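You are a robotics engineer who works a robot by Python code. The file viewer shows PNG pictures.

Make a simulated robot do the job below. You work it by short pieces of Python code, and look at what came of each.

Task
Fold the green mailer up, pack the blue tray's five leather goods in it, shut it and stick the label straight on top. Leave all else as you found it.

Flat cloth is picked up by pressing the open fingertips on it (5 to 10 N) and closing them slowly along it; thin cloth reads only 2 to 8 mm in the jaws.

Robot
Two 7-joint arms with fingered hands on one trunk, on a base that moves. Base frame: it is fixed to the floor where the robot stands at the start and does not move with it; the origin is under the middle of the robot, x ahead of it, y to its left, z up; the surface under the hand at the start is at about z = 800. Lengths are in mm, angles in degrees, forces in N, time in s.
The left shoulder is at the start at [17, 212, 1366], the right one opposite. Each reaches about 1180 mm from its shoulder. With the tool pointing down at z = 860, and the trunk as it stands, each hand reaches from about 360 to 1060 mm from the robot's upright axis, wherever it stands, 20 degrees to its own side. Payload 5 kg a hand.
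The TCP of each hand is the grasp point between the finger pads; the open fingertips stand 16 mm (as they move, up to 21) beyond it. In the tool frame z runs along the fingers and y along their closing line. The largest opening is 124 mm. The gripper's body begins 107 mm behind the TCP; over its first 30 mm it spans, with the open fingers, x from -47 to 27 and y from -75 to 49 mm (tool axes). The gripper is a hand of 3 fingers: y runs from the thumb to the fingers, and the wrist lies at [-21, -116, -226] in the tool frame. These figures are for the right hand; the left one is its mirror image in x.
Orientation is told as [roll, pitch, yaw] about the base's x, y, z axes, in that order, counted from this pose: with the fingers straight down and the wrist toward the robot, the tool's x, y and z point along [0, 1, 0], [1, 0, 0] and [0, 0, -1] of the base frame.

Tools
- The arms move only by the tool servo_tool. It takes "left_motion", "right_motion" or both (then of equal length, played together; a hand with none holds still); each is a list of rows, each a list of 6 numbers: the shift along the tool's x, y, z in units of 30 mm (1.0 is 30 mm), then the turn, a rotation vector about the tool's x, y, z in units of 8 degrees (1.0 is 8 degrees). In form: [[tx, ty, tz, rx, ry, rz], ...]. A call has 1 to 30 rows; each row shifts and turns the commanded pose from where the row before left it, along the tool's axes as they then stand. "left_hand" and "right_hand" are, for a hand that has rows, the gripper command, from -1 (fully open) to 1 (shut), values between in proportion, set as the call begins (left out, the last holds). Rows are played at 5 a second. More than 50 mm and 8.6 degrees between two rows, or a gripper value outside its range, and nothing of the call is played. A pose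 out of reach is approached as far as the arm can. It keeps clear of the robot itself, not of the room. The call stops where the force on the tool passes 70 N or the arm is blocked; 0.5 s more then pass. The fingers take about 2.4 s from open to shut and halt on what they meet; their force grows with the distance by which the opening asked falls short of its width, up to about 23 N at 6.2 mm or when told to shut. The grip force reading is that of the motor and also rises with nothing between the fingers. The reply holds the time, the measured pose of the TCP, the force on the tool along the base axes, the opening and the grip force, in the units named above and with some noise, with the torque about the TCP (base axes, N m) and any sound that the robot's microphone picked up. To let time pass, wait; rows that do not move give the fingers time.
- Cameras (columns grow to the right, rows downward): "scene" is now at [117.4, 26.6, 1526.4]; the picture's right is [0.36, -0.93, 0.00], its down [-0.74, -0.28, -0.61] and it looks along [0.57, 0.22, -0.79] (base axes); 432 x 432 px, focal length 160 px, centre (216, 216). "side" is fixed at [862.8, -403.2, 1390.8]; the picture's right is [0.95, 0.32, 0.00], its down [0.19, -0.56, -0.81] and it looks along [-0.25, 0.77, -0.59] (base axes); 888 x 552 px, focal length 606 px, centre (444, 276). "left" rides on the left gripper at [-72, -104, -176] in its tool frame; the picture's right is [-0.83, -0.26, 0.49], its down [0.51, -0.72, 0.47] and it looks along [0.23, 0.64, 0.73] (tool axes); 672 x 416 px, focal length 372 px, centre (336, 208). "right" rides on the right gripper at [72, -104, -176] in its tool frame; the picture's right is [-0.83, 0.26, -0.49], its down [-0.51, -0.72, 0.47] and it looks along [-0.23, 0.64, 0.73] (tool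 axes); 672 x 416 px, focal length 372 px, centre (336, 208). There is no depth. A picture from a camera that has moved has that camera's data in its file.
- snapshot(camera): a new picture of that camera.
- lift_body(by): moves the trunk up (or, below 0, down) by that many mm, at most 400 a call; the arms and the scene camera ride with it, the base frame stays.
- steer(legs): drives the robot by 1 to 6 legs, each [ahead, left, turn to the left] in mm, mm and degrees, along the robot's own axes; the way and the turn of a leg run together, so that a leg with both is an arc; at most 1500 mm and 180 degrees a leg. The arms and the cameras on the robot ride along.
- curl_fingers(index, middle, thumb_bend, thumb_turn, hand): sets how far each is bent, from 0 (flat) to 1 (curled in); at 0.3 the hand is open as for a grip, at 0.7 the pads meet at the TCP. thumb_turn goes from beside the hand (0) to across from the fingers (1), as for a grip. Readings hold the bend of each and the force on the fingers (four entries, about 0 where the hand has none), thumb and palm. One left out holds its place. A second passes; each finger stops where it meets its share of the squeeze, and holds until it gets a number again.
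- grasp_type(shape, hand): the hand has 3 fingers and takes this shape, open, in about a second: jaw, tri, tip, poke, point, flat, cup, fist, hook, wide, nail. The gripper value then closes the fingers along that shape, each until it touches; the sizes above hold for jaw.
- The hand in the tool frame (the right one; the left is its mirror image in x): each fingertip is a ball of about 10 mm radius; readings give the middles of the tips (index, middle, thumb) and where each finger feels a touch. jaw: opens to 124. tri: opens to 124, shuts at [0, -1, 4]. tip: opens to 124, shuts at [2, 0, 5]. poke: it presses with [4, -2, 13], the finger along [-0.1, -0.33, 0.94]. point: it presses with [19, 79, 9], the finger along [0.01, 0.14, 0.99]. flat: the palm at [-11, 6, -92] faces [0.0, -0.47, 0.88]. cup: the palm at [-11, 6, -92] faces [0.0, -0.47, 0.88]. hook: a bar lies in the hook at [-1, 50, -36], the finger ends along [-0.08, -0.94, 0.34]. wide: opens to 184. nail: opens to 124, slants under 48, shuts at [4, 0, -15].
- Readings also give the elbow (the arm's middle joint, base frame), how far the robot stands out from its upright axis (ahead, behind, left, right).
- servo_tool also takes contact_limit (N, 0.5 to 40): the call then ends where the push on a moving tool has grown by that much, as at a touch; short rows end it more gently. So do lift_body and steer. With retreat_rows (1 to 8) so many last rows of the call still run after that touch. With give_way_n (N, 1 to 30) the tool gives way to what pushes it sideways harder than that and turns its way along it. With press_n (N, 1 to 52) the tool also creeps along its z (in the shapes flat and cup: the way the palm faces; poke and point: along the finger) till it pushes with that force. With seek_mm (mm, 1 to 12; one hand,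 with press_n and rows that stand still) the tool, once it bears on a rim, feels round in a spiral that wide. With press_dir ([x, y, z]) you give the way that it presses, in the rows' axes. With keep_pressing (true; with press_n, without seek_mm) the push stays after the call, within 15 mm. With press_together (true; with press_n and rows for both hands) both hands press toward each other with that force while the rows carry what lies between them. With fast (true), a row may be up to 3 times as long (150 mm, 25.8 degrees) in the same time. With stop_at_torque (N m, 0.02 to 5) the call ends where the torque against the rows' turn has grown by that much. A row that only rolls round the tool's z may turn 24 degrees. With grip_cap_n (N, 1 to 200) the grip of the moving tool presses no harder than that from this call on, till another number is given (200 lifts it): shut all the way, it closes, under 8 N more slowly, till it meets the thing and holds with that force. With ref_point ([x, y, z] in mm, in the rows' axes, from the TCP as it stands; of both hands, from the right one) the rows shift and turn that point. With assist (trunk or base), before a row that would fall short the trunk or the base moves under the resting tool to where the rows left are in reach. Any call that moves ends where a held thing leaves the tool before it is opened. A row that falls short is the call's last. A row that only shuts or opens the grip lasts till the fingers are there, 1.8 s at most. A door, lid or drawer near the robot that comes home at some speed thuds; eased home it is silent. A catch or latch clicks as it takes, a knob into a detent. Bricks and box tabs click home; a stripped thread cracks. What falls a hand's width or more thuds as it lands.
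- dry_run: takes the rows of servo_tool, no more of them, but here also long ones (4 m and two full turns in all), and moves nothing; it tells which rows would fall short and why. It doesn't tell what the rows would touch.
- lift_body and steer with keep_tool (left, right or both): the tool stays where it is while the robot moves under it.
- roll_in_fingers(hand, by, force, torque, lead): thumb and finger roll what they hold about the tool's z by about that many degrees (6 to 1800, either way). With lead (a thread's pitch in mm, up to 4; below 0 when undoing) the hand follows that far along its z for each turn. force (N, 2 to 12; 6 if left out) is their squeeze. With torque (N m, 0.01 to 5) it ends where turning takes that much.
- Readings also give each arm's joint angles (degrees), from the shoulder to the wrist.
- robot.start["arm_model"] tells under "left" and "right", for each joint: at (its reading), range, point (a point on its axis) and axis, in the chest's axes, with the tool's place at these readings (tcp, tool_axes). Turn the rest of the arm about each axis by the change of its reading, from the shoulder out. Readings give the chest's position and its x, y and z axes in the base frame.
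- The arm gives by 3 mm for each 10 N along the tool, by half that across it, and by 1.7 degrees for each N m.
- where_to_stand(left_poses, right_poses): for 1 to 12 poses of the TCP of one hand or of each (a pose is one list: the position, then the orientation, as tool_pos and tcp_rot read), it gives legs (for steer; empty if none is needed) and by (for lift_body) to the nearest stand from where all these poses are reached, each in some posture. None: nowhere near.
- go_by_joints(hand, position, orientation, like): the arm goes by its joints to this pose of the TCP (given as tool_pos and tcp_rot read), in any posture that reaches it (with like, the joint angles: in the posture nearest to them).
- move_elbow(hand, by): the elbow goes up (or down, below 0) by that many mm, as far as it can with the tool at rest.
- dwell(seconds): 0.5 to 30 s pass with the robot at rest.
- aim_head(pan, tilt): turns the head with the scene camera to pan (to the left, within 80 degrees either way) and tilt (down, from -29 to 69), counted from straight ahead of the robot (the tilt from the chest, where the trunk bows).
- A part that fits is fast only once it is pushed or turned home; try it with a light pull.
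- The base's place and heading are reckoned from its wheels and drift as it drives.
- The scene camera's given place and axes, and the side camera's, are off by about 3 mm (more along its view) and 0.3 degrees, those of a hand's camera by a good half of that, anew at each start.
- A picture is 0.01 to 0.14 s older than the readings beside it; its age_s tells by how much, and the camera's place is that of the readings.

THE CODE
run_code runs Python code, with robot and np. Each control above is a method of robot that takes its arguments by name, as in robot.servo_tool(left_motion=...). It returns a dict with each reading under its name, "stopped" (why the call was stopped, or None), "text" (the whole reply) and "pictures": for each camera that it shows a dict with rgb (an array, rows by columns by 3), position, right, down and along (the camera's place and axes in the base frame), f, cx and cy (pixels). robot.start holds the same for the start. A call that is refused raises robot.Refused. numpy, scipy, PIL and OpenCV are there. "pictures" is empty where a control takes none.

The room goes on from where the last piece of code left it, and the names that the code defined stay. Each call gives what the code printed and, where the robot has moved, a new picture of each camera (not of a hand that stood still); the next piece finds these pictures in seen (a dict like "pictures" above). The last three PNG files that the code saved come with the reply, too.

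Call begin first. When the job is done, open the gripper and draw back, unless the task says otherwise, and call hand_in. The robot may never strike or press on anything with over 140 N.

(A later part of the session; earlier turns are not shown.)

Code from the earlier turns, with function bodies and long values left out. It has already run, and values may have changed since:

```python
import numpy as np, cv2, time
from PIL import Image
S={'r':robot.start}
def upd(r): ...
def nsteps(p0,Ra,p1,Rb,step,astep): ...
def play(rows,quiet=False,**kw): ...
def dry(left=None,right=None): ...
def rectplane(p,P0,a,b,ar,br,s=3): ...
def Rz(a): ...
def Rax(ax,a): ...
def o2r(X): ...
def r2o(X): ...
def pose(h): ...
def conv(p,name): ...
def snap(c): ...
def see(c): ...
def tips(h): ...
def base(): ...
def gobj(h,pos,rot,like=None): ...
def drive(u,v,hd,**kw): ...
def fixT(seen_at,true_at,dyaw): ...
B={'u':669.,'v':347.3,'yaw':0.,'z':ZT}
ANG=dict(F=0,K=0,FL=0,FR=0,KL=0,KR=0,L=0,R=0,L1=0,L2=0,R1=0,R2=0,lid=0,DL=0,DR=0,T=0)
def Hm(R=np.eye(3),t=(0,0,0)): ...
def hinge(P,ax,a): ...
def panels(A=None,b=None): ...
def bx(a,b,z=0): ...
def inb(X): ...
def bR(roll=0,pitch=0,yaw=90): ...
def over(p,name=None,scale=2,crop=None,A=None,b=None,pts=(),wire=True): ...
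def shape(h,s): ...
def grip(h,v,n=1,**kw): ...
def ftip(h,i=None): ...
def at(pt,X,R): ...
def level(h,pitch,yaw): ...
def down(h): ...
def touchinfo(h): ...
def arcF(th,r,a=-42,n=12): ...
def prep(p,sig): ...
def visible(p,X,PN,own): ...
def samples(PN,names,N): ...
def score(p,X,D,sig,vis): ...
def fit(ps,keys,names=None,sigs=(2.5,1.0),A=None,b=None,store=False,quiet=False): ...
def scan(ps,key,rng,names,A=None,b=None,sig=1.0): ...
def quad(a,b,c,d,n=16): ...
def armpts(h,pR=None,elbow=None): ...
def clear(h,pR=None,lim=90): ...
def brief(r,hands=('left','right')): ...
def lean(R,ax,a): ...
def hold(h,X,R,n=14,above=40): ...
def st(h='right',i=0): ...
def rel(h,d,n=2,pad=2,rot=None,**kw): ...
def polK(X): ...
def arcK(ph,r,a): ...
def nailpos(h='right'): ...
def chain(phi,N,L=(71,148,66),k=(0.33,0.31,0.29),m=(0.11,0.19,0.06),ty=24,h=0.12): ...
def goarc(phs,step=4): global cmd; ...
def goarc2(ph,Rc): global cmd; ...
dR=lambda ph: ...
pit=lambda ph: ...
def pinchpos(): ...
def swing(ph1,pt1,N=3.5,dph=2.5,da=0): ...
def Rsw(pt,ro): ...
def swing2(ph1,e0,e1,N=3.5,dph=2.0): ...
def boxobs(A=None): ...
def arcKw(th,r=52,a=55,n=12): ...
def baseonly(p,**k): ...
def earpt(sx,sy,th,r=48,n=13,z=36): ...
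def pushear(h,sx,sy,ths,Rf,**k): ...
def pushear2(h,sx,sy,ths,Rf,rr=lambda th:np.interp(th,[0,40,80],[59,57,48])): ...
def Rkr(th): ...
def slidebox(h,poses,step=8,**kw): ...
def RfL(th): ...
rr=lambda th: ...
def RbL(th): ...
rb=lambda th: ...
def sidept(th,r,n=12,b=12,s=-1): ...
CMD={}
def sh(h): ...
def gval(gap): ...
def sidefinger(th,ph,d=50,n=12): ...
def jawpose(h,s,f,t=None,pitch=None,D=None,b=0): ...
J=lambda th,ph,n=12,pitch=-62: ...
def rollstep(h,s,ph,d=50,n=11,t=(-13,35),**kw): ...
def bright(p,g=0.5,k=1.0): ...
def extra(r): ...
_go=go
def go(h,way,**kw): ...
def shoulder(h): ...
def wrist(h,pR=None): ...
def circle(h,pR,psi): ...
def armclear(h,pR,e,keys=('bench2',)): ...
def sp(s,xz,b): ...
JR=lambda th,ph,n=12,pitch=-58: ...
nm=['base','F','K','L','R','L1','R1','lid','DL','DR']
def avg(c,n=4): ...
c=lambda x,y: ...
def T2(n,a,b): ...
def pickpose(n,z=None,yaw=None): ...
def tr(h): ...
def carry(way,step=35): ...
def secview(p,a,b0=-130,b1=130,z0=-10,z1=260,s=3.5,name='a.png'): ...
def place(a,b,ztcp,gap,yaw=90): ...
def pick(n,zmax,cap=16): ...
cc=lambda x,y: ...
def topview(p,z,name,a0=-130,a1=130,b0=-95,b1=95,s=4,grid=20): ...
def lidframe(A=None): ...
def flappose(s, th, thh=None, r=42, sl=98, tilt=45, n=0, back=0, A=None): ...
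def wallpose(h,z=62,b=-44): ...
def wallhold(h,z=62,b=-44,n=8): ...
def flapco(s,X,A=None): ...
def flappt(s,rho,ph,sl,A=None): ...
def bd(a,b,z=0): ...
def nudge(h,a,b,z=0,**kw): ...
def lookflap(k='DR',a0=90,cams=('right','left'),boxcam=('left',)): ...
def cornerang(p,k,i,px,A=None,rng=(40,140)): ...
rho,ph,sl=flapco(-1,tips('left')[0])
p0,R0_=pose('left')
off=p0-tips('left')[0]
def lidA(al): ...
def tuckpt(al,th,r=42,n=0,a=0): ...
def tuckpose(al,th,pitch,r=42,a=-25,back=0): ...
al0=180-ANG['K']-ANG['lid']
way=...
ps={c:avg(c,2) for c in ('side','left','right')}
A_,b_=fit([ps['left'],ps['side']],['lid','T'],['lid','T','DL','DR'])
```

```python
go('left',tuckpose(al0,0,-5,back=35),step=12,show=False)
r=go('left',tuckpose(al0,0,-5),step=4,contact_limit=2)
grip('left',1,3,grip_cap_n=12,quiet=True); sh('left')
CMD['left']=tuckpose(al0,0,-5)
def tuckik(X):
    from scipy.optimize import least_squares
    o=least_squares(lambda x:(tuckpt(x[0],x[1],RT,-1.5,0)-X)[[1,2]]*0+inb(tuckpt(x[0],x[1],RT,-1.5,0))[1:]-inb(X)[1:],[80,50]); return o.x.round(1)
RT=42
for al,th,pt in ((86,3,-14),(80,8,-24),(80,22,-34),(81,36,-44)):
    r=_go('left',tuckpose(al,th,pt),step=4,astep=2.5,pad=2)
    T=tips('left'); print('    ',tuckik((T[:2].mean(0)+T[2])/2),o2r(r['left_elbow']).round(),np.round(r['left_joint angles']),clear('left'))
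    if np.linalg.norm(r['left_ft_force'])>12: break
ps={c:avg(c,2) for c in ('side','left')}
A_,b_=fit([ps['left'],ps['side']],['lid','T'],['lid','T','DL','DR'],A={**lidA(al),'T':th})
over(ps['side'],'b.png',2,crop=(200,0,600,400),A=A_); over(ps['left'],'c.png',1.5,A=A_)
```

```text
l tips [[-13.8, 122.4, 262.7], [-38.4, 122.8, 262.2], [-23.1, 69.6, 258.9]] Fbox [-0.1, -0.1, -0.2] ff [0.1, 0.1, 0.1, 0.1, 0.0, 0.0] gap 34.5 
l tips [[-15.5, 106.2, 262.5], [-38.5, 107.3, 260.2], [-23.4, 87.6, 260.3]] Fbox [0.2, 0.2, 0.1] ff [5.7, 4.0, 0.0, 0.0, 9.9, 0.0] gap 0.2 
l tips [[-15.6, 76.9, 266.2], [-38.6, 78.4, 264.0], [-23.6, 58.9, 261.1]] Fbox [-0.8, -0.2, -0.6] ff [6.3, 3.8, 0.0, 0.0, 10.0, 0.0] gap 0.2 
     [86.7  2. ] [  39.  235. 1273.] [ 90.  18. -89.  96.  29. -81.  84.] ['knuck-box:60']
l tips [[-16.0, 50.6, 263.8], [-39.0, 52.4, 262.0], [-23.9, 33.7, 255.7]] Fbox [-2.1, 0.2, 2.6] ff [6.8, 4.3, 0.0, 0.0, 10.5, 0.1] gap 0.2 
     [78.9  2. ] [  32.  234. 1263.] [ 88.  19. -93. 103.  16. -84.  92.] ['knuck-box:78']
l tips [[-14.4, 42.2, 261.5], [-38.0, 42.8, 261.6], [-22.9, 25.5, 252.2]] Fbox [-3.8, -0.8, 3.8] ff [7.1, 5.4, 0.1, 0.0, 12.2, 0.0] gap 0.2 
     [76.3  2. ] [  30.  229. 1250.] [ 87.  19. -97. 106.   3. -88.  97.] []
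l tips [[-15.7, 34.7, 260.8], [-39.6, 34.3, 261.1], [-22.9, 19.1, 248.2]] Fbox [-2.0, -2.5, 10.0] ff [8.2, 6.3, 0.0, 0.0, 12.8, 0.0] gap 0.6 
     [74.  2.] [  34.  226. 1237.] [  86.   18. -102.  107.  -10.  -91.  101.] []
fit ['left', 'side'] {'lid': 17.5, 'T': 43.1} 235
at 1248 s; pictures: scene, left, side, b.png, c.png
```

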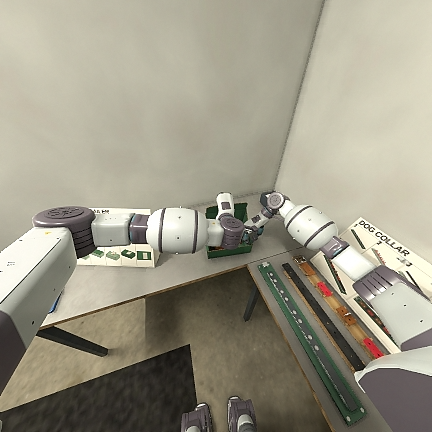

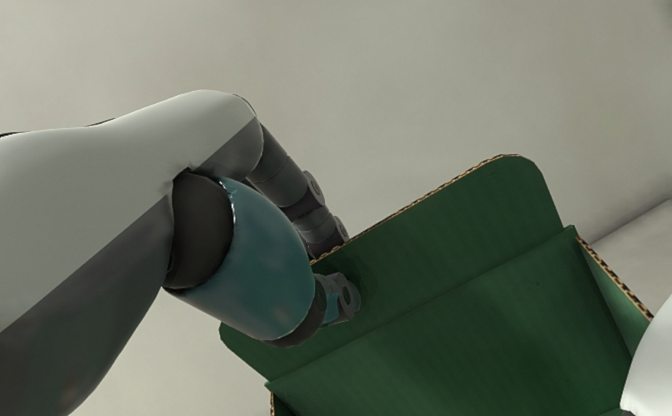

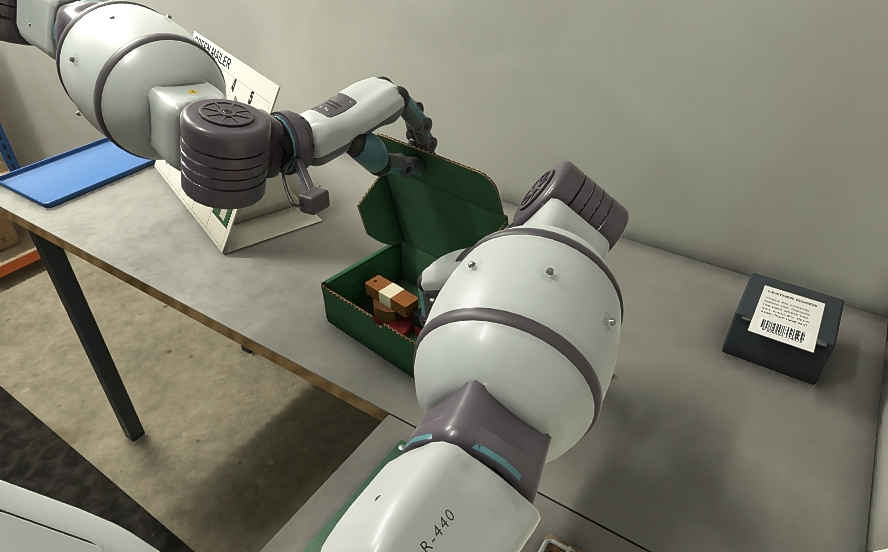

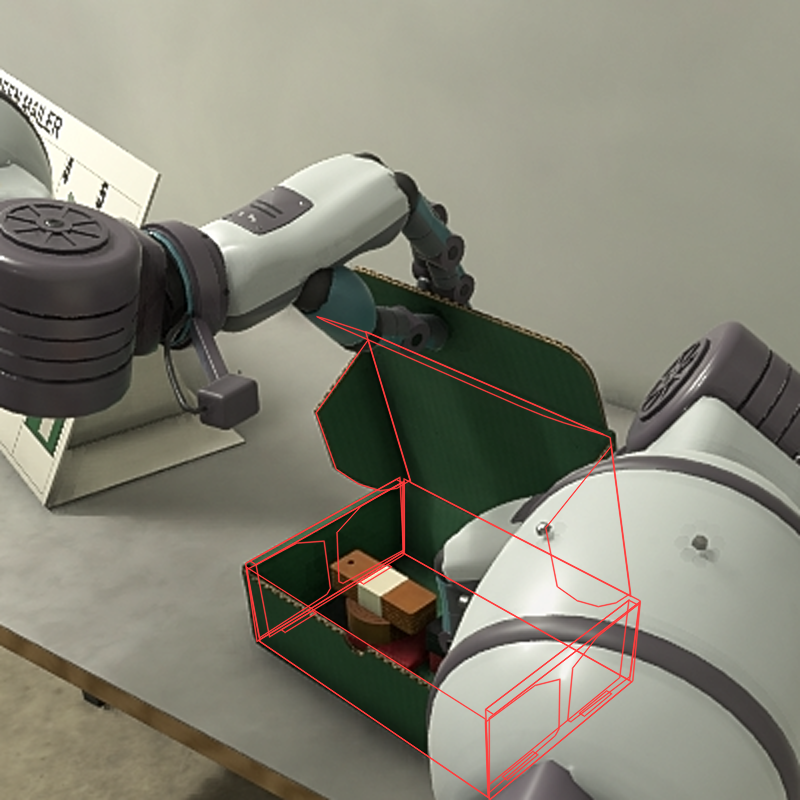

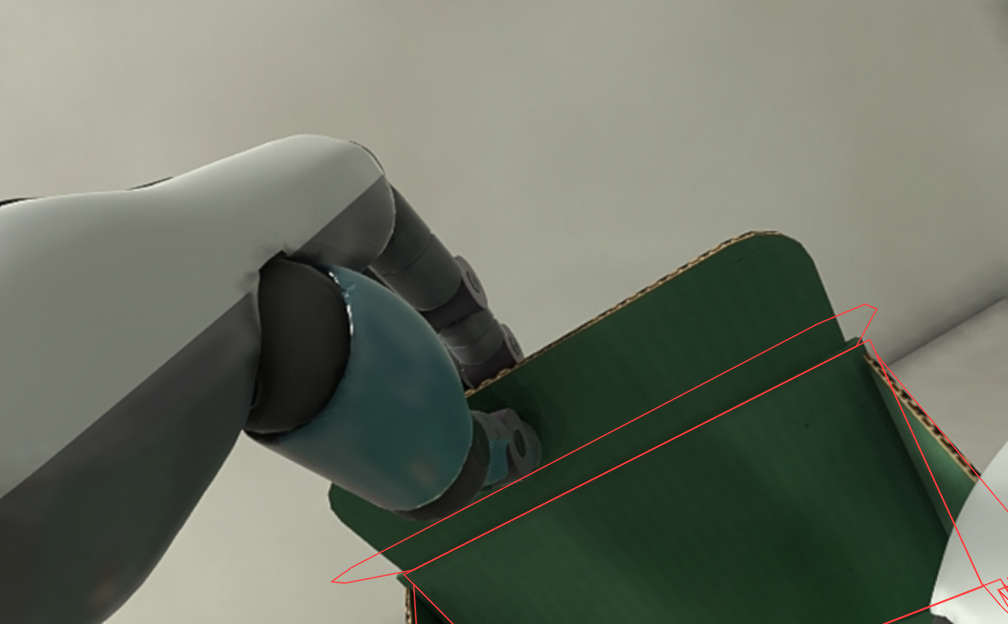

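```python
grip('left',1,2,grip_cap_n=200,quiet=True); sh('left')
for al,th,pt in ((81,38,-51),(81,44,-57)):
    r=_go('left',tuckpose(al,th,pt),step=3,astep=2,pad=2)
    T=tips('left'); print('    ',o2r(r['left_elbow']).round(),np.round(r['left_joint angles']),clear('left'),r['left_ft_torque'] if 'left_ft_torque' in r else '')
    if np.linalg.norm(r['left_ft_force'])>17: break
ps={c:avg(c,2) for c in ('side','left')}
A_,b_=fit([ps['left'],ps['side']],['lid'],['lid','DL','DR'],A={'lid':15})
scan([ps['side'],ps['left']],'T',(-10,70,2),['T'],A=A_)
over(ps['side'],'b.png',2,crop=(200,0,600,400),A=A_)
```

```text
l tips [[-14.8, 34.7, 260.4], [-38.5, 34.3, 260.0], [-24.8, 20.0, 249.0]] Fbox [-2.4, -2.6, 10.0] ff [14.1, 8.6, 0.0, 0.0, 21.4, 0.0] gap 0.7 
l tips [[-14.1, 33.5, 259.2], [-39.5, 33.9, 258.5], [-24.1, 20.2, 246.1]] Fbox [-2.9, -2.5, 6.7] ff [14.8, 9.1, 0.0, 0.0, 22.6, 0.0] gap 0.2 
     [  38.  225. 1230.] [  85.   18. -105.  106.  -18.  -93.  104.] [] 
l tips [[-14.9, 28.3, 257.3], [-38.7, 28.4, 257.1], [-23.1, 17.1, 243.6]] Fbox [-3.3, -3.2, 10.5] ff [16.0, 9.6, 0.0, 0.0, 22.3, 0.1] gap 0.6 
     [  43.  220. 1216.] [  84.   17. -107.  105.  -25.  -95.  106.] [] 
fit ['left', 'side'] {'lid': 14.6} 155
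scan T [(26.0, np.float64(166.7)), (52.0, np.float64(78.3)), (60.0, np.float64(72.7))]
at 1251 s; pictures: scene, left, side, b.png
```

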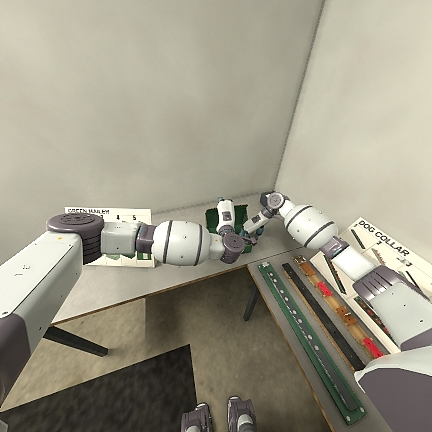

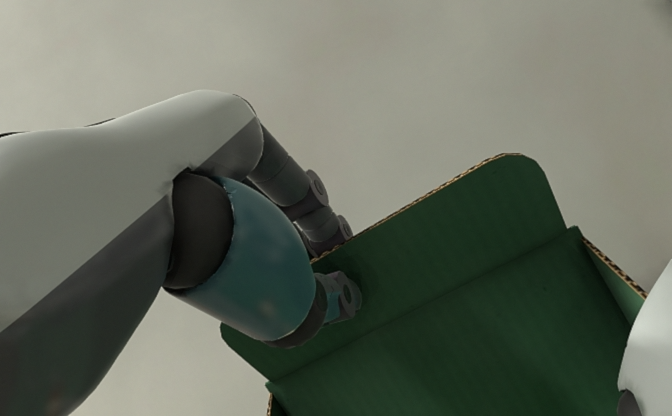

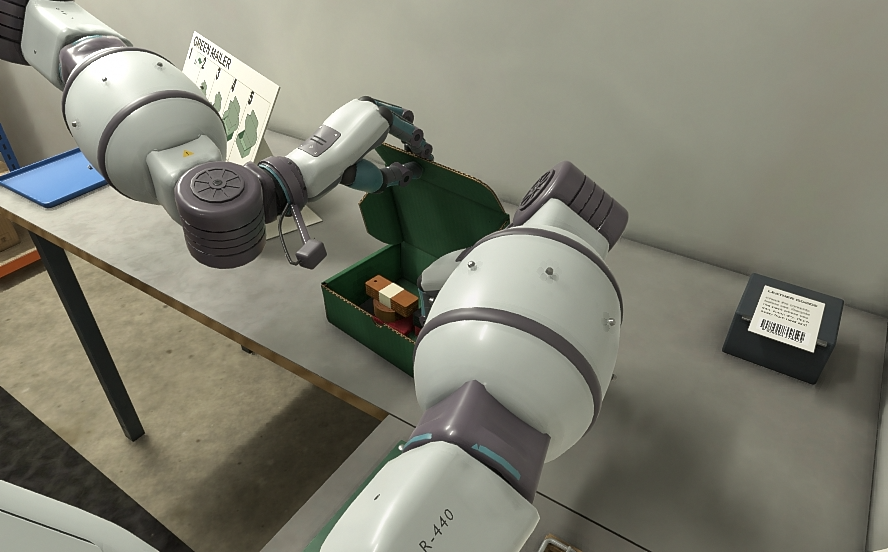

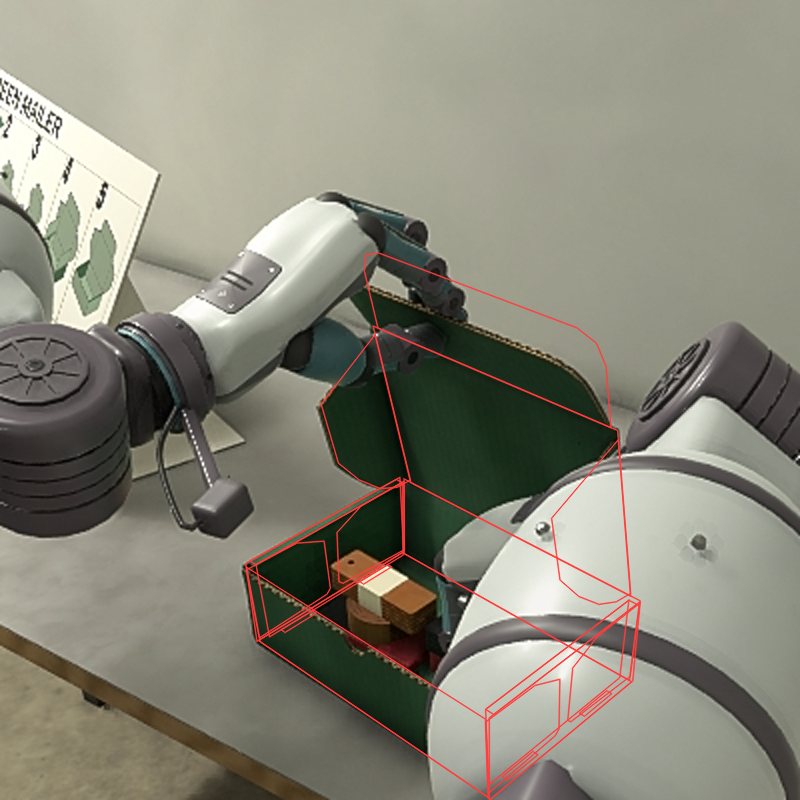

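```python
def looktuck(al,th,cams=('side','left'),name='b.png'):
    ps={c:avg(c,2) for c in cams}; L=list(ps.values())
    A_,b_=fit(L,['lid'],['lid','DL','DR'],A={**lidA(al),'T':th})
    t=scan(L,'T',(th-35,th+26,2),['T'],A=A_); A_['T']=t
    im=np.hstack([over(ps['side'],None,2,crop=(250,60,650,372),A=A_),over(ps[cams[1]],None,1.5,A=A_)]); Image.fromarray(im).save(name)
    print('alpha',round(180-A_['K']-A_['lid'],1),'T',t); return A_,ps
for al,th,pt in ((84,52,-60),(89,62,-63),(95,73,-66)):
    r=_go('left',tuckpose(al,th,pt),step=3,astep=2,pad=2)
    print('    ',o2r(r['left_elbow']).round(),np.round(r['left_joint angles']),clear('left'),r['left_ft_torque'] if 'left_ft_torque' in r else '')
    if np.linalg.norm(r['left_ft_force'])>17: break
A_,ps=looktuck(al,th-6)
```

```text
l tips [[-14.6, 33.3, 254.6], [-38.4, 33.3, 254.5], [-22.8, 22.8, 240.3]] Fbox [-5.8, -3.2, 12.1] ff [15.8, 10.1, 0.0, 0.0, 20.5, 0.0] gap 0.6 
     [  49.  223. 1213.] [  84.   16. -109.  103.  -28.  -96.  108.] [] 
l tips [[-12.2, 44.1, 252.8], [-37.4, 44.8, 253.5], [-21.2, 34.8, 239.3]] Fbox [-4.3, -1.9, 8.6] ff [15.7, 9.5, 0.0, 0.0, 20.0, 0.0] gap 0.4 
     [  55.  218. 1208.] [  83.   15. -110.  100.  -31.  -96.  109.] [] 
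l tips [[-14.3, 58.1, 246.8], [-37.3, 58.6, 247.6], [-22.6, 49.8, 231.7]] Fbox [-1.9, -1.5, 7.3] ff [15.9, 9.2, 0.0, 0.0, 19.8, 0.1] gap 0.5 
     [  61.  217. 1207.] [  83.   14. -111.   97.  -34.  -95.  112.] [] 
fit ['side', 'left'] {'lid': -2.6} 179
scan T [(66.0, np.float64(180.4)), (92.0, np.float64(89.8)), (86.0, np.float64(83.2))]
alpha 95.6 T 66.0
at 1254 s; pictures: scene, left, side, b.png
```

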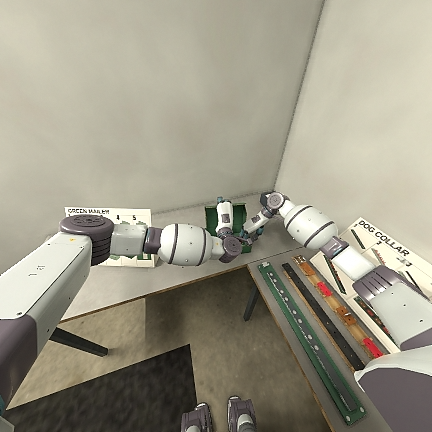

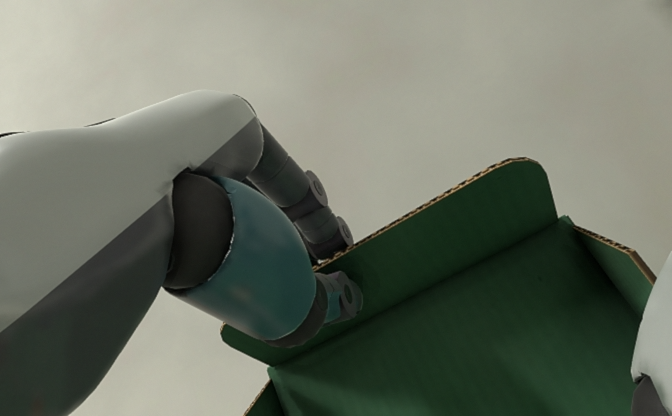

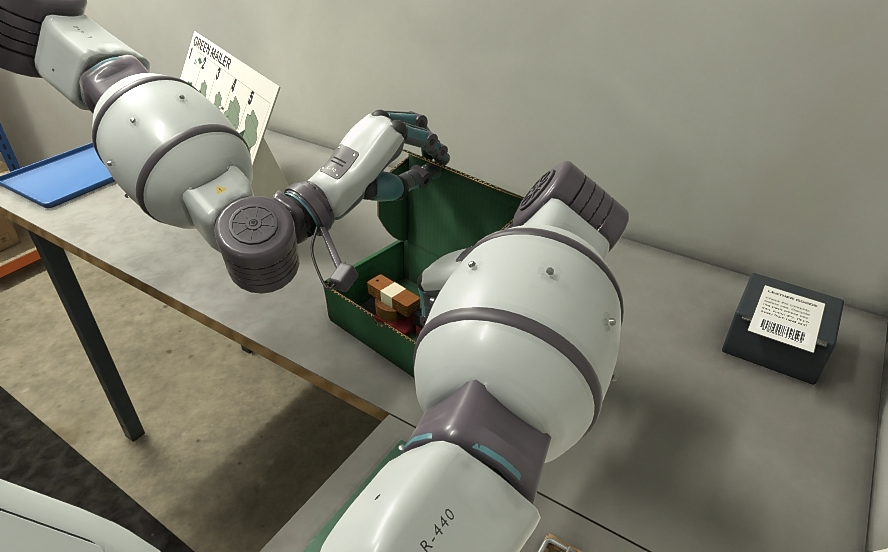

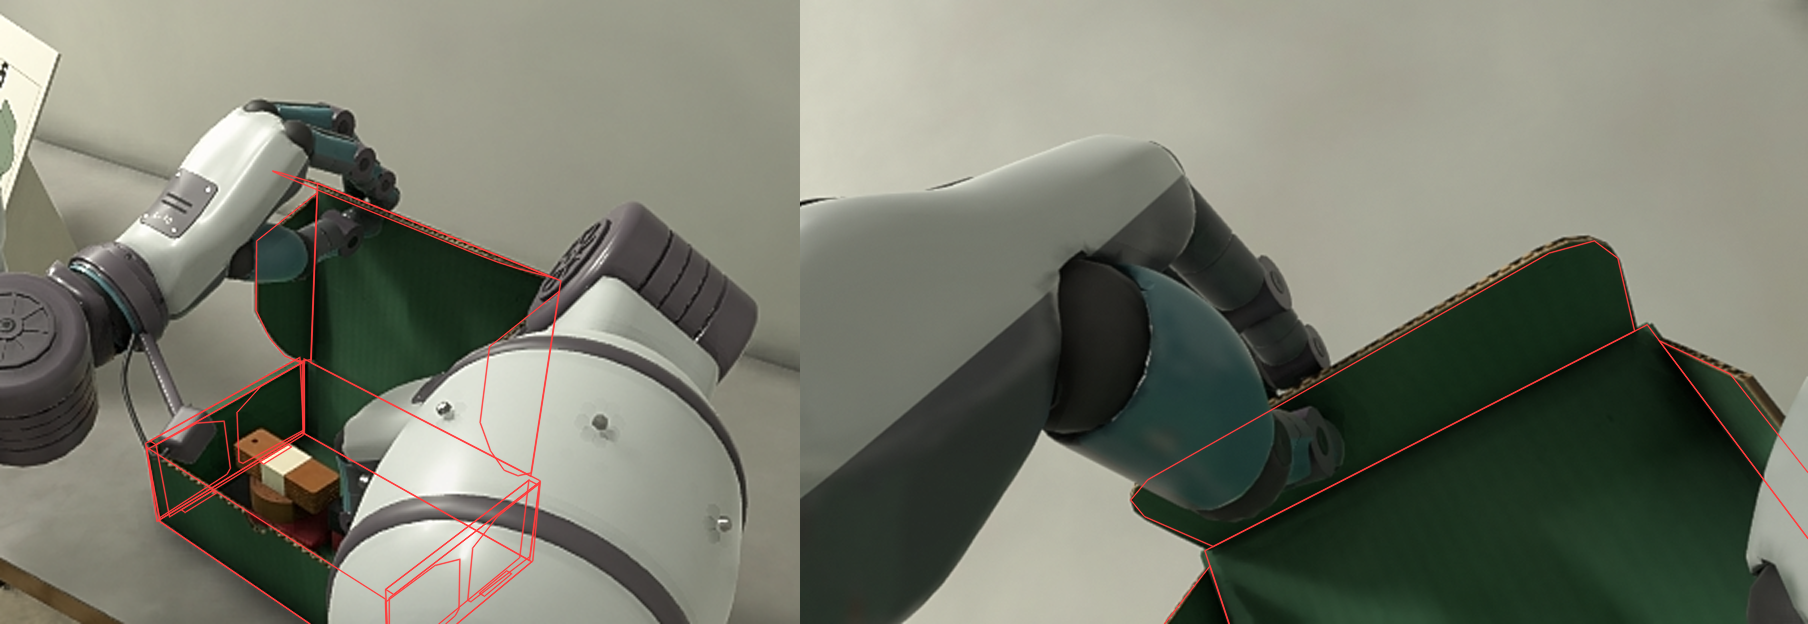

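```python
grip('left',1,2,grip_cap_n=13,quiet=True); sh('left')
for al,th,pt in ((97,86,-69),(98,99,-72),(99,110,-74)):
    r=_go('left',tuckpose(al,th,pt),step=3,astep=2,pad=2)
    p,R=pose('left'); cam=p+R@[-72,-104,-176]
    print('    ',o2r(r['left_elbow']).round(),np.round(r['left_joint angles']),clear('left'),'cam',inb(cam).round(),[round(np.linalg.norm(cam-c)-rr) for c,rr,n_ in armpts('right')])
    if np.linalg.norm(r['left_ft_force'])>15: break
A_,ps=looktuck(al,th-6)
```

```text
l tips [[-13.9, 57.7, 248.2], [-37.6, 58.1, 247.1], [-21.7, 49.1, 231.7]] Fbox [-1.5, -1.3, 6.4] ff [9.8, 7.2, 0.0, 0.0, 12.4, 0.1] gap 0.0 
l tips [[-12.9, 58.8, 239.1], [-36.4, 60.4, 239.6], [-20.9, 52.4, 222.5]] Fbox [-2.1, -1.3, 6.8] ff [9.0, 6.4, 0.1, 0.0, 9.8, 0.1] gap 1.6 
     [  68.  214. 1194.] [  82.   14. -112.   94.  -38.  -96.  113.] [] cam [  49. -149.  197.] [339, 249, 166, 158, 163, 151, 111, 71]
l tips [[-13.4, 61.0, 228.7], [-38.7, 61.0, 228.4], [-21.6, 54.4, 210.7]] Fbox [-0.0, -0.8, 6.3] ff [8.8, 6.6, 0.1, 0.0, 10.0, 0.0] gap 1.7 
     [  73.  211. 1188.] [  81.   13. -114.   92.  -40.  -97.  115.] ['wrist-box:85'] cam [  48. -145.  176.] [346, 257, 175, 167, 171, 157, 113, 65]
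l tips [[-12.3, 64.2, 220.9], [-37.6, 64.2, 220.7], [-20.6, 59.3, 202.9]] Fbox [-0.8, -0.8, 6.5] ff [9.8, 6.0, 0.0, 0.0, 10.1, 0.0] gap 1.8 
     [  73.  206. 1168.] [  78.   13. -112.   89.  -45.  -96.  114.] ['wrist-box:70'] cam [  50. -140.  161.] [352, 263, 181, 173, 175, 161, 114, 61]
fit ['side', 'left'] {'lid': -6.9} 175
scan T [(103.0, np.float64(224.7)), (113.0, np.float64(163.8)), (69.0, np.float64(161.7))]
alpha 99.9 T 103.0
at 1259 s; pictures: scene, left, side, b.png
```

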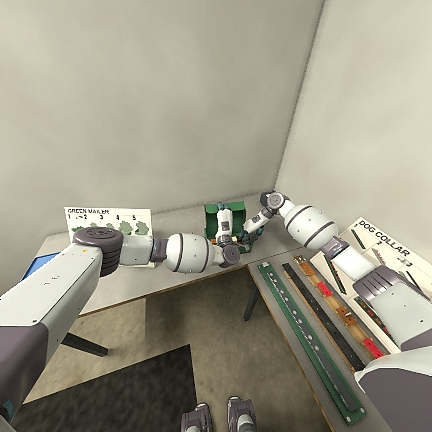

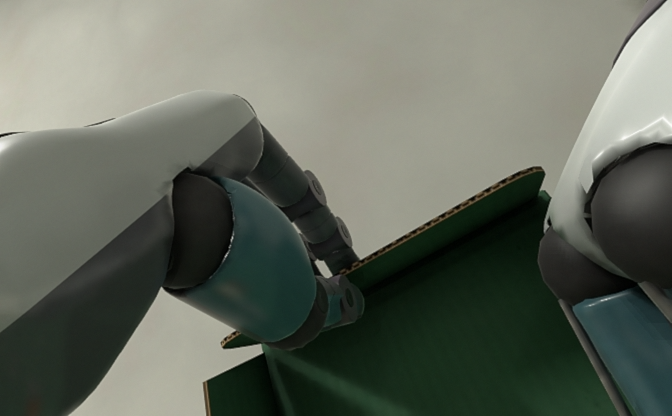

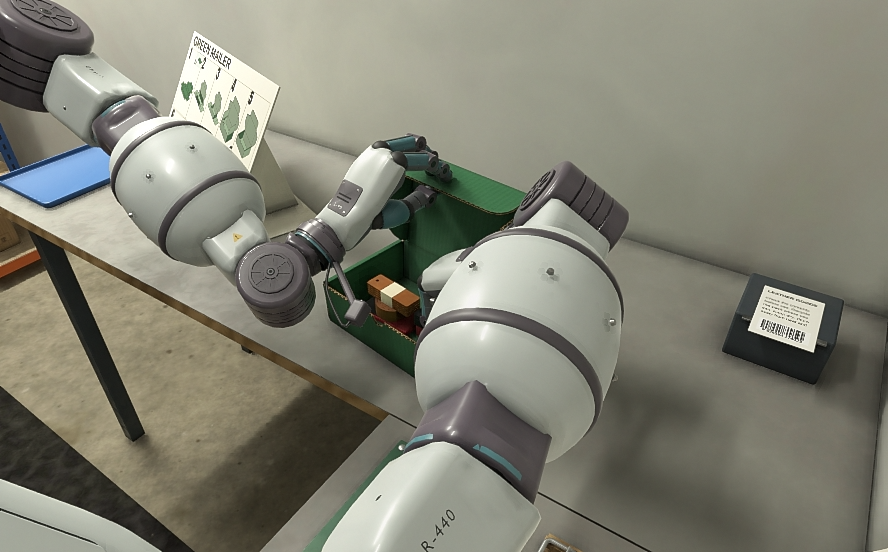

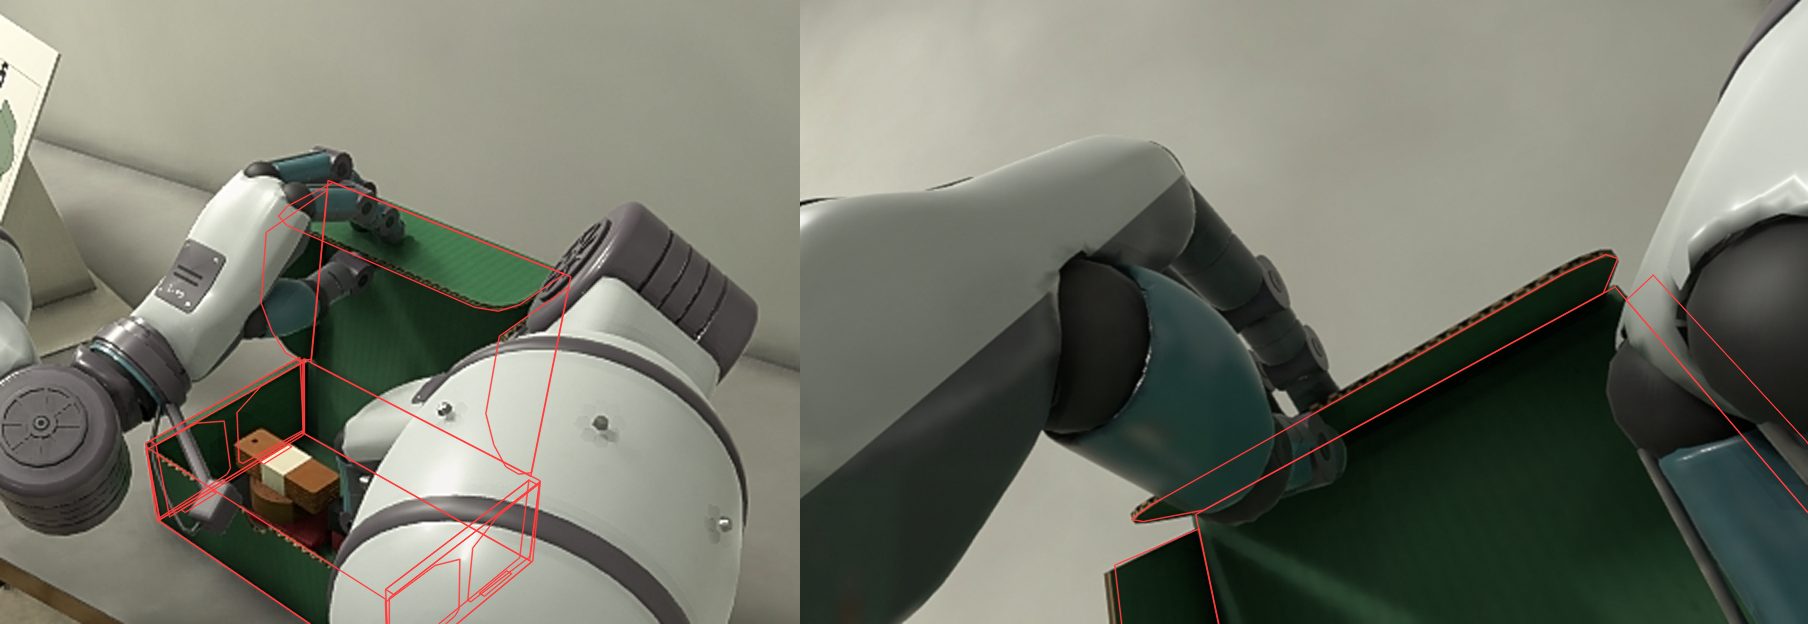

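```python
for al,th,pt in ((98,98,-71),(96,87,-68)):
    r=_go('left',tuckpose(al,th,pt),step=3,astep=2,pad=2)
grip('right',gval(28),3,quiet=True); CMD['right']=None
go('right',wallpose('right',110),step=8,fresh=True)
go('right',[(bx(180,-50,135),bR(0,0,175))],step=15,show=False)
go('right',[(bx(290,-50,165),bR(0,0,162))],step=20,show=False); brief(S['r'])
ps={c:avg(c,2) for c in ('side','left','right')}
A_,b_=fit([ps['right'],ps['side']],['u','v','yaw','lid','T'],nm+['T'],A={**lidA(96),'T':84})
im=np.hstack([over(ps['side'],None,2,crop=(250,100,650,412),A=A_,b=b_),over(ps['right'],None,1.5,A=A_,b=b_)]); Image.fromarray(im).save('b.png')
```

```text
l tips [[-13.2, 60.3, 229.8], [-37.8, 59.7, 229.6], [-21.4, 53.1, 212.0]] Fbox [0.2, -0.3, 3.3] ff [8.0, 6.2, 0.0, 0.0, 11.1, 0.1] gap 1.7 
l tips [[-13.3, 57.8, 236.2], [-37.9, 57.3, 236.0], [-21.5, 49.7, 218.9]] Fbox [0.1, -0.2, 1.9] ff [7.1, 6.1, 0.1, 0.0, 11.2, 0.0] gap 1.7 
r tips [[93.3, -54.8, 111.0], [93.6, -30.6, 111.2], [141.8, -46.0, 112.7]] Fbox [0.3, 0.2, 0.1] ff [0.0, 0.0, 0.0, 0.1, 0.0, 0.1] gap 29.2 
t=1269.2 stopped=None
  left: pos=[528.5, 428.3, 1030.9] rot=[-0.1, -68.2, 80.7] F=[0.3, -0.8, 2.6] gap=1.8 ff=[7.2, 7.0, 0.0, 0.0, 11.4, 0.0] J=[79, 15, -109, 95, -39, -94, 110] elb=[58, 211, 1177]
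  right: pos=[818.4, 277.4, 968.6] rot=[0.2, -0.2, 152.7] F=[0.6, -0.2, -0.0] gap=29.2 ff=[0.0, 0.0, 0.0, 0.0, 0.0, 0.0] J=[43, 54, -23, 85, 92, -83, -63] elb=[891, -194, 1135]
   near right ['fore-dog:89']
fit ['right', 'side'] {'u': 543.0, 'v': 373.1, 'yaw': -9.4, 'lid': -4.1, 'T': 85.4} 1540
at 1269 s; pictures: scene, right, left, side, b.png
```

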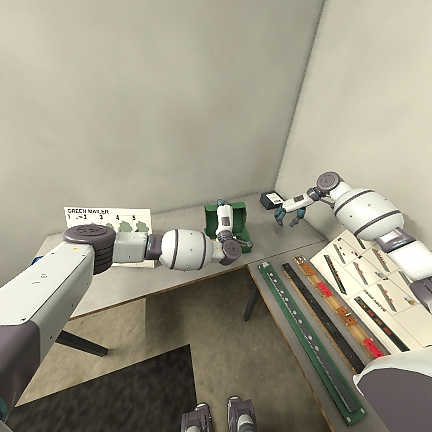

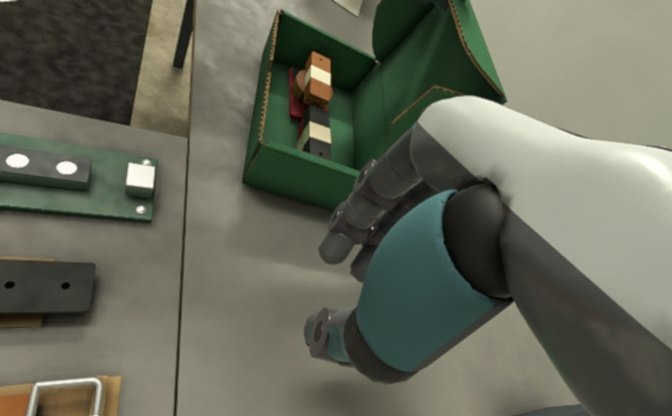

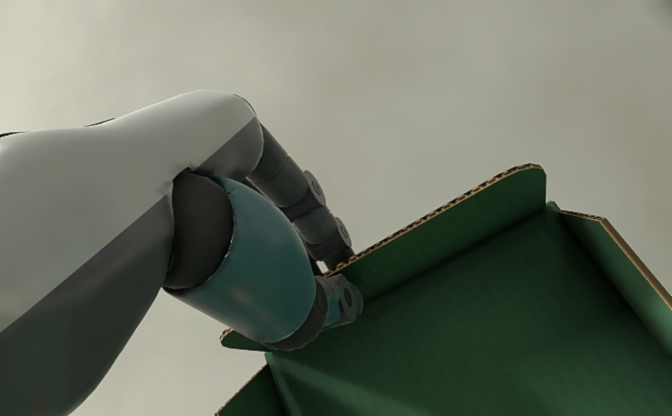

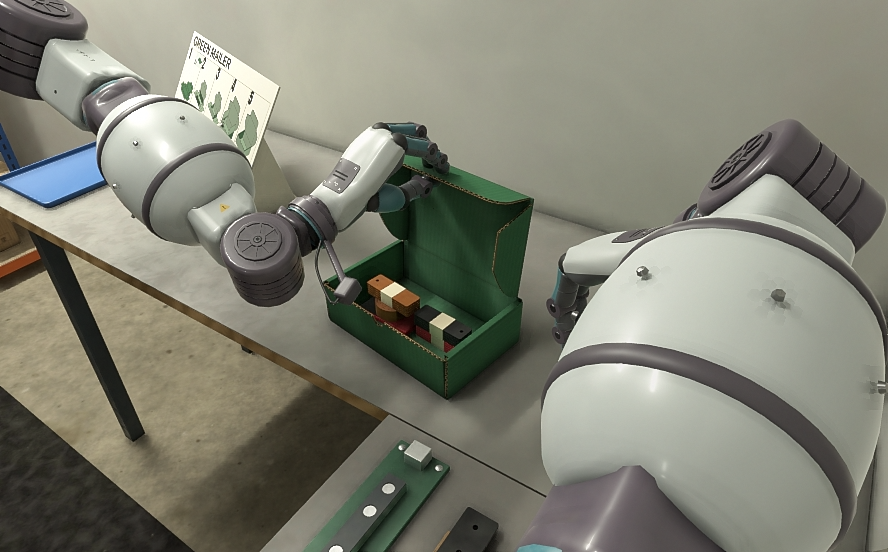

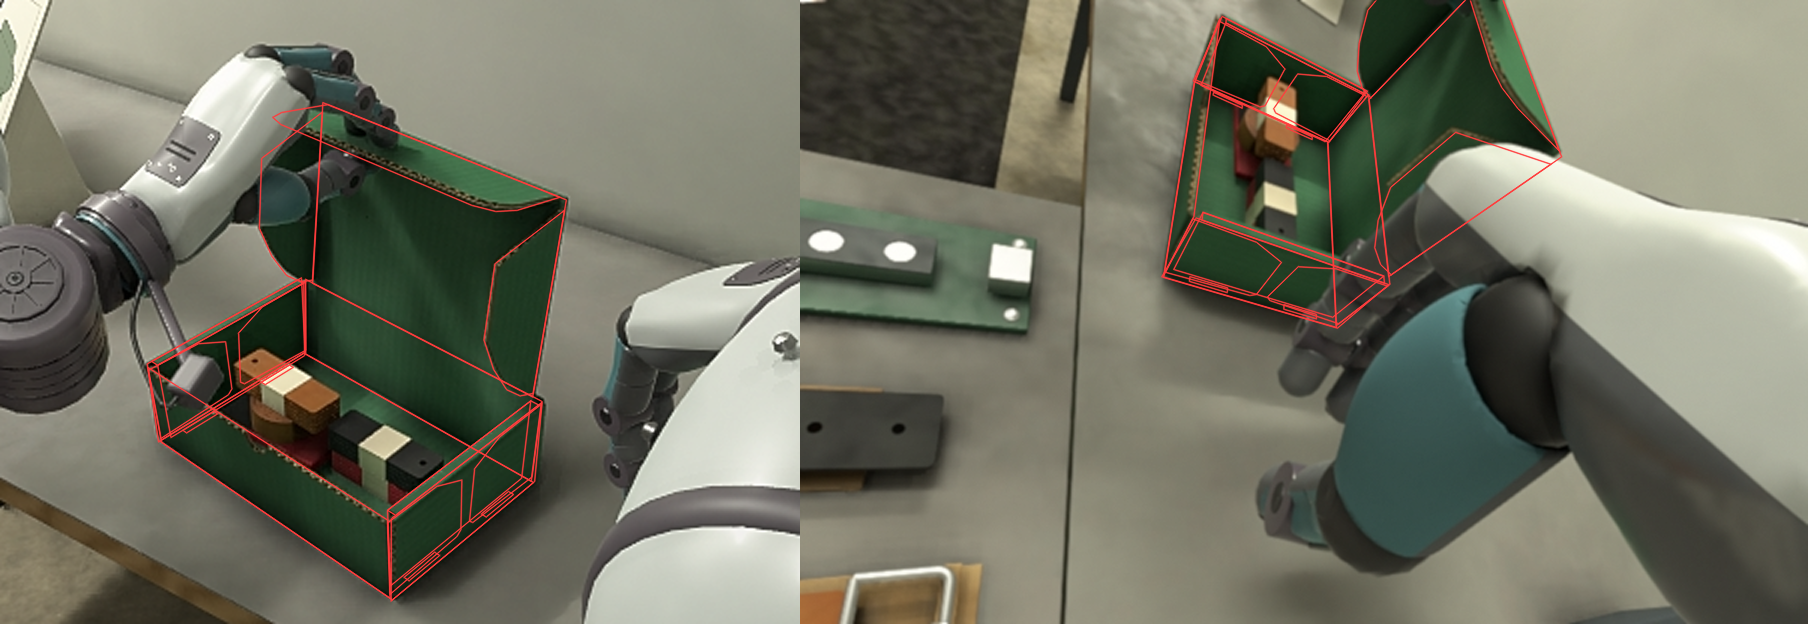

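```python
B.update(b_); ANG.update(A_); boxobs()
r=upd(robot.curl_fingers(hand='left',thumb_bend=0.3)); sh('left')
def lookall(al,th,keys=('u','v','yaw','lid','T'),store=True,cams=('side','right')):
    ps={c:avg(c,2) for c in ('side','left','right')}
    A_,b_=fit([ps[c] for c in cams],list(keys),['base','F','K','L','R','L1','R1','lid','T','DL','DR'],A={**lidA(al),'T':th})
    print('alpha',round(180-A_['K']-A_['lid'],1),'T',round(A_['T'],1))
    im=np.hstack([over(ps['side'],None,2,crop=(250,120,650,432),A=A_,b=b_),over(ps['right'],None,2.4,crop=(180,0,560,260),A=A_,b=b_)]); Image.fromarray(im).save('b.png')
    if store: B.update(b_); ANG.update(A_)
    return A_,b_,ps
Rl=bR(0,-66,90); fm=ftip('left',slice(0,2))
def lowpose(al,th=83): return at(fm,tuckpt(al,th,43-10*np.radians(97-al),-10.5,-25),Rl)
for a0,a1 in ((97,85),(85,70),(70,56)):
    r=_go('left',[lowpose(x) for x in np.linspace(a0,a1,4)[1:]],step=4,pad=2)
    if np.linalg.norm(r['left_ft_force'])>7: break
A_,b_,ps=lookall(a1,83)
```

```text
l tips [[-14.8, 58.3, 235.2], [-37.4, 60.3, 235.1], [-31.4, 35.4, 172.2]] Fbox [0.2, -0.8, 2.2] ff [0.8, 0.9, 0.0, 0.1, 0.0, 0.1] gap 53.8 
l tips [[-15.5, 27.0, 230.1], [-38.7, 27.0, 230.9], [-32.3, -7.0, 160.3]] Fbox [-0.1, -0.0, 1.5] ff [0.7, 1.0, 0.0, 0.0, 0.1, 0.1] gap 65.7 
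l tips [[-14.7, -8.7, 211.8], [-37.8, -7.2, 212.6], [-31.6, -42.6, 142.0]] Fbox [-0.0, -0.5, 3.1] ff [0.5, 2.3, 0.1, 0.1, 0.0, 0.0] gap 65.7 
l tips [[-15.0, -40.1, 185.8], [-37.9, -38.9, 187.0], [-30.9, -73.7, 115.8]] Fbox [-0.2, -0.7, 3.2] ff [0.0, 3.5, 0.1, 0.0, 0.1, 0.0] gap 65.5 
fit ['side', 'right'] {'u': 543.0, 'v': 373.3, 'yaw': -9.7, 'lid': 35.6, 'T': 83.0} 1249
alpha 57.4 T 83.0
at 1279 s; pictures: scene, left, side, b.png
```

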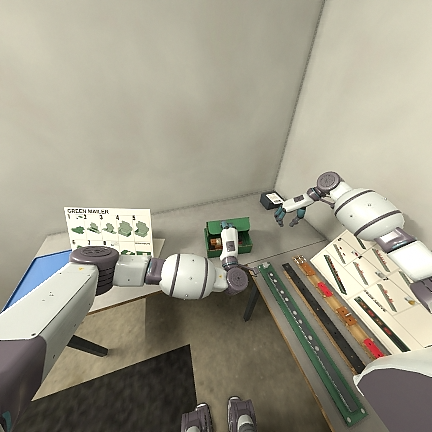

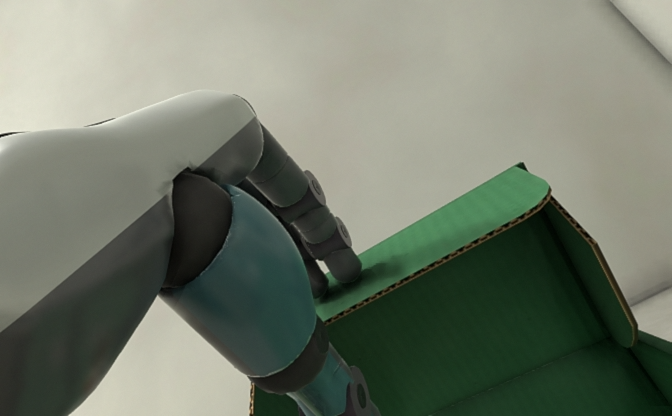

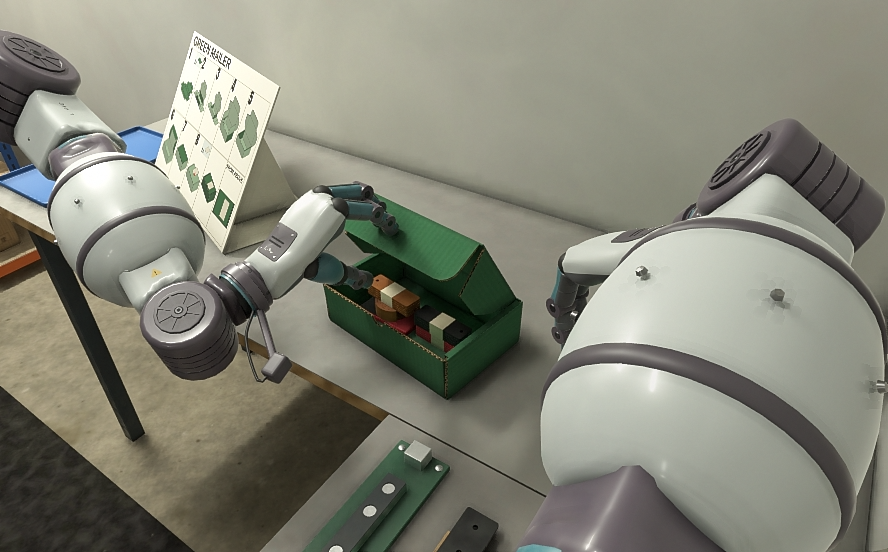

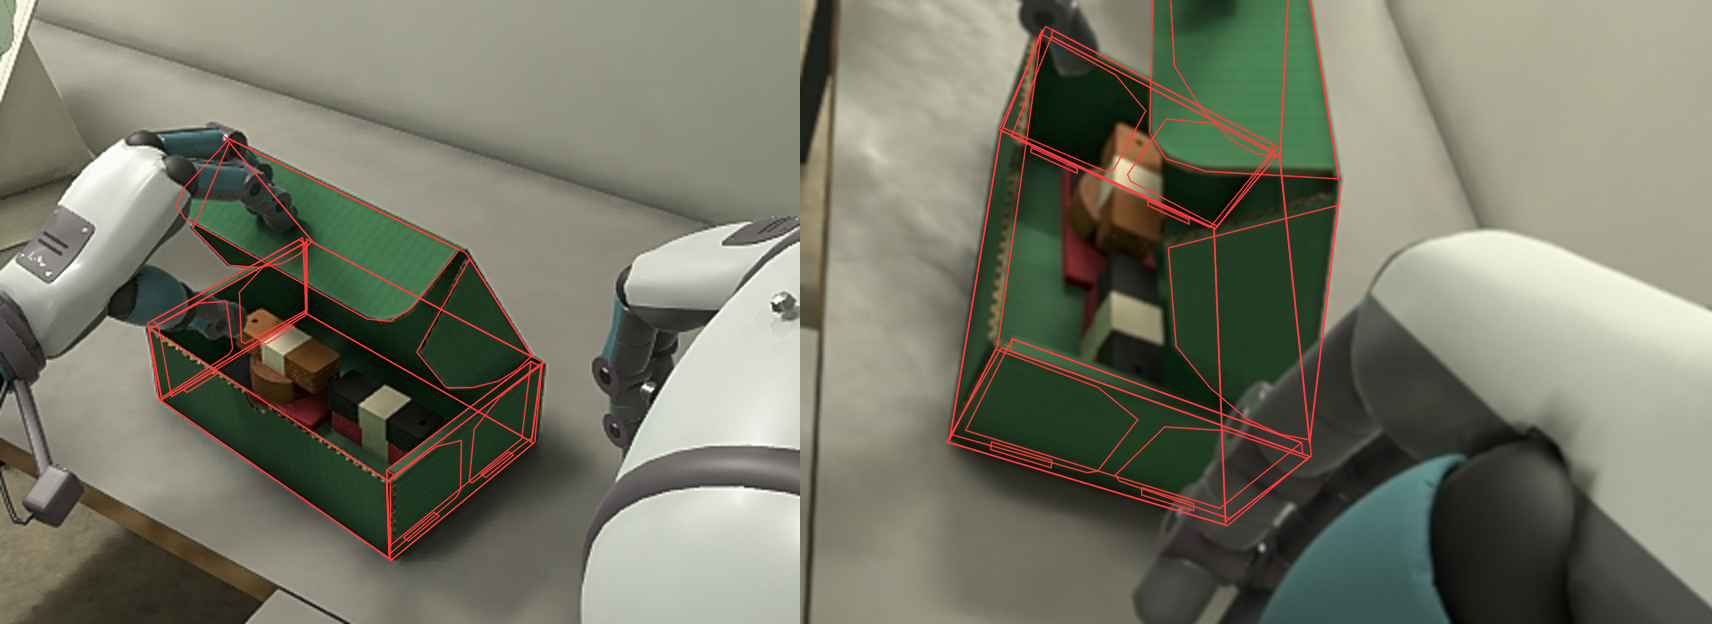

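```python
for a0,a1 in ((56,44),(44,34),(34,25)):
    r=_go('left',[lowpose(x,82) for x in np.linspace(a0,a1,4)[1:]],step=4,pad=2)
    if np.linalg.norm(r['left_ft_force'])>7: break
brief(S['r'],('left',))
A_,b_,ps=lookall(a1+1,82)
r=upd(robot.dwell(seconds=2)); sh('left')
r=upd(robot.dwell(seconds=6)); sh('left')
r=upd(robot.dwell(seconds=2)); sh('left')
```

```text
l tips [[-16.5, -59.6, 161.8], [-38.2, -58.7, 162.3], [-32.1, -93.3, 91.8]] Fbox [0.3, -1.6, 3.7] ff [0.0, 3.7, 0.0, 0.0, 0.1, 0.0] gap 65.5 
l tips [[-15.6, -70.3, 137.2], [-38.1, -70.3, 136.8], [-31.2, -104.0, 67.2]] Fbox [0.2, -1.3, 1.9] ff [0.0, 2.4, 0.0, 0.0, 0.1, 0.0] gap 65.1 
l tips [[-16.0, -77.9, 113.1], [-38.5, -77.9, 112.7], [-31.6, -111.6, 43.1]] Fbox [0.3, -1.4, 1.1] ff [0.0, 1.9, 0.1, 0.0, 0.0, 0.1] gap 65.1 
t=1285.6 stopped=None
  left: pos=[506.1, 293.6, 910.3] rot=[0.5, -66.3, 80.1] F=[0.0, -1.4, 1.1] gap=65.1 ff=[0.0, 1.9, 0.1, 0.0, 0.0, 0.1] J=[61, 16, -107, 97, -55, -99, 106] elb=[37, 133, 1054]
   near left ['cam-bench2:71']
fit ['side', 'right'] {'u': 545.0, 'v': 382.0, 'yaw': -9.8, 'lid': 61.5, 'T': 83.7} 1218
alpha 31.5 T 83.7
l tips [[-16.4, -86.7, 113.1], [-38.9, -86.7, 112.7], [-31.9, -120.5, 43.1]] Fbox [0.7, -1.3, 1.2] ff [0.0, 1.9, 0.0, 0.0, 0.0, 0.1] gap 65.1 
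l tips [[-16.4, -86.7, 113.0], [-38.9, -86.7, 112.6], [-31.9, -120.5, 43.0]] Fbox [0.4, -1.3, 1.2] ff [0.0, 1.7, 0.1, 0.1, 0.0, 0.0] gap 65.1 
l tips [[-16.4, -86.7, 113.0], [-38.9, -86.7, 112.6], [-31.9, -120.5, 43.0]] Fbox [0.6, -1.3, 1.2] ff [0.0, 1.7, 0.1, 0.1, 0.1, 0.1] gap 65.1
at 1296 s; pictures: scene, left, side, b.png
```

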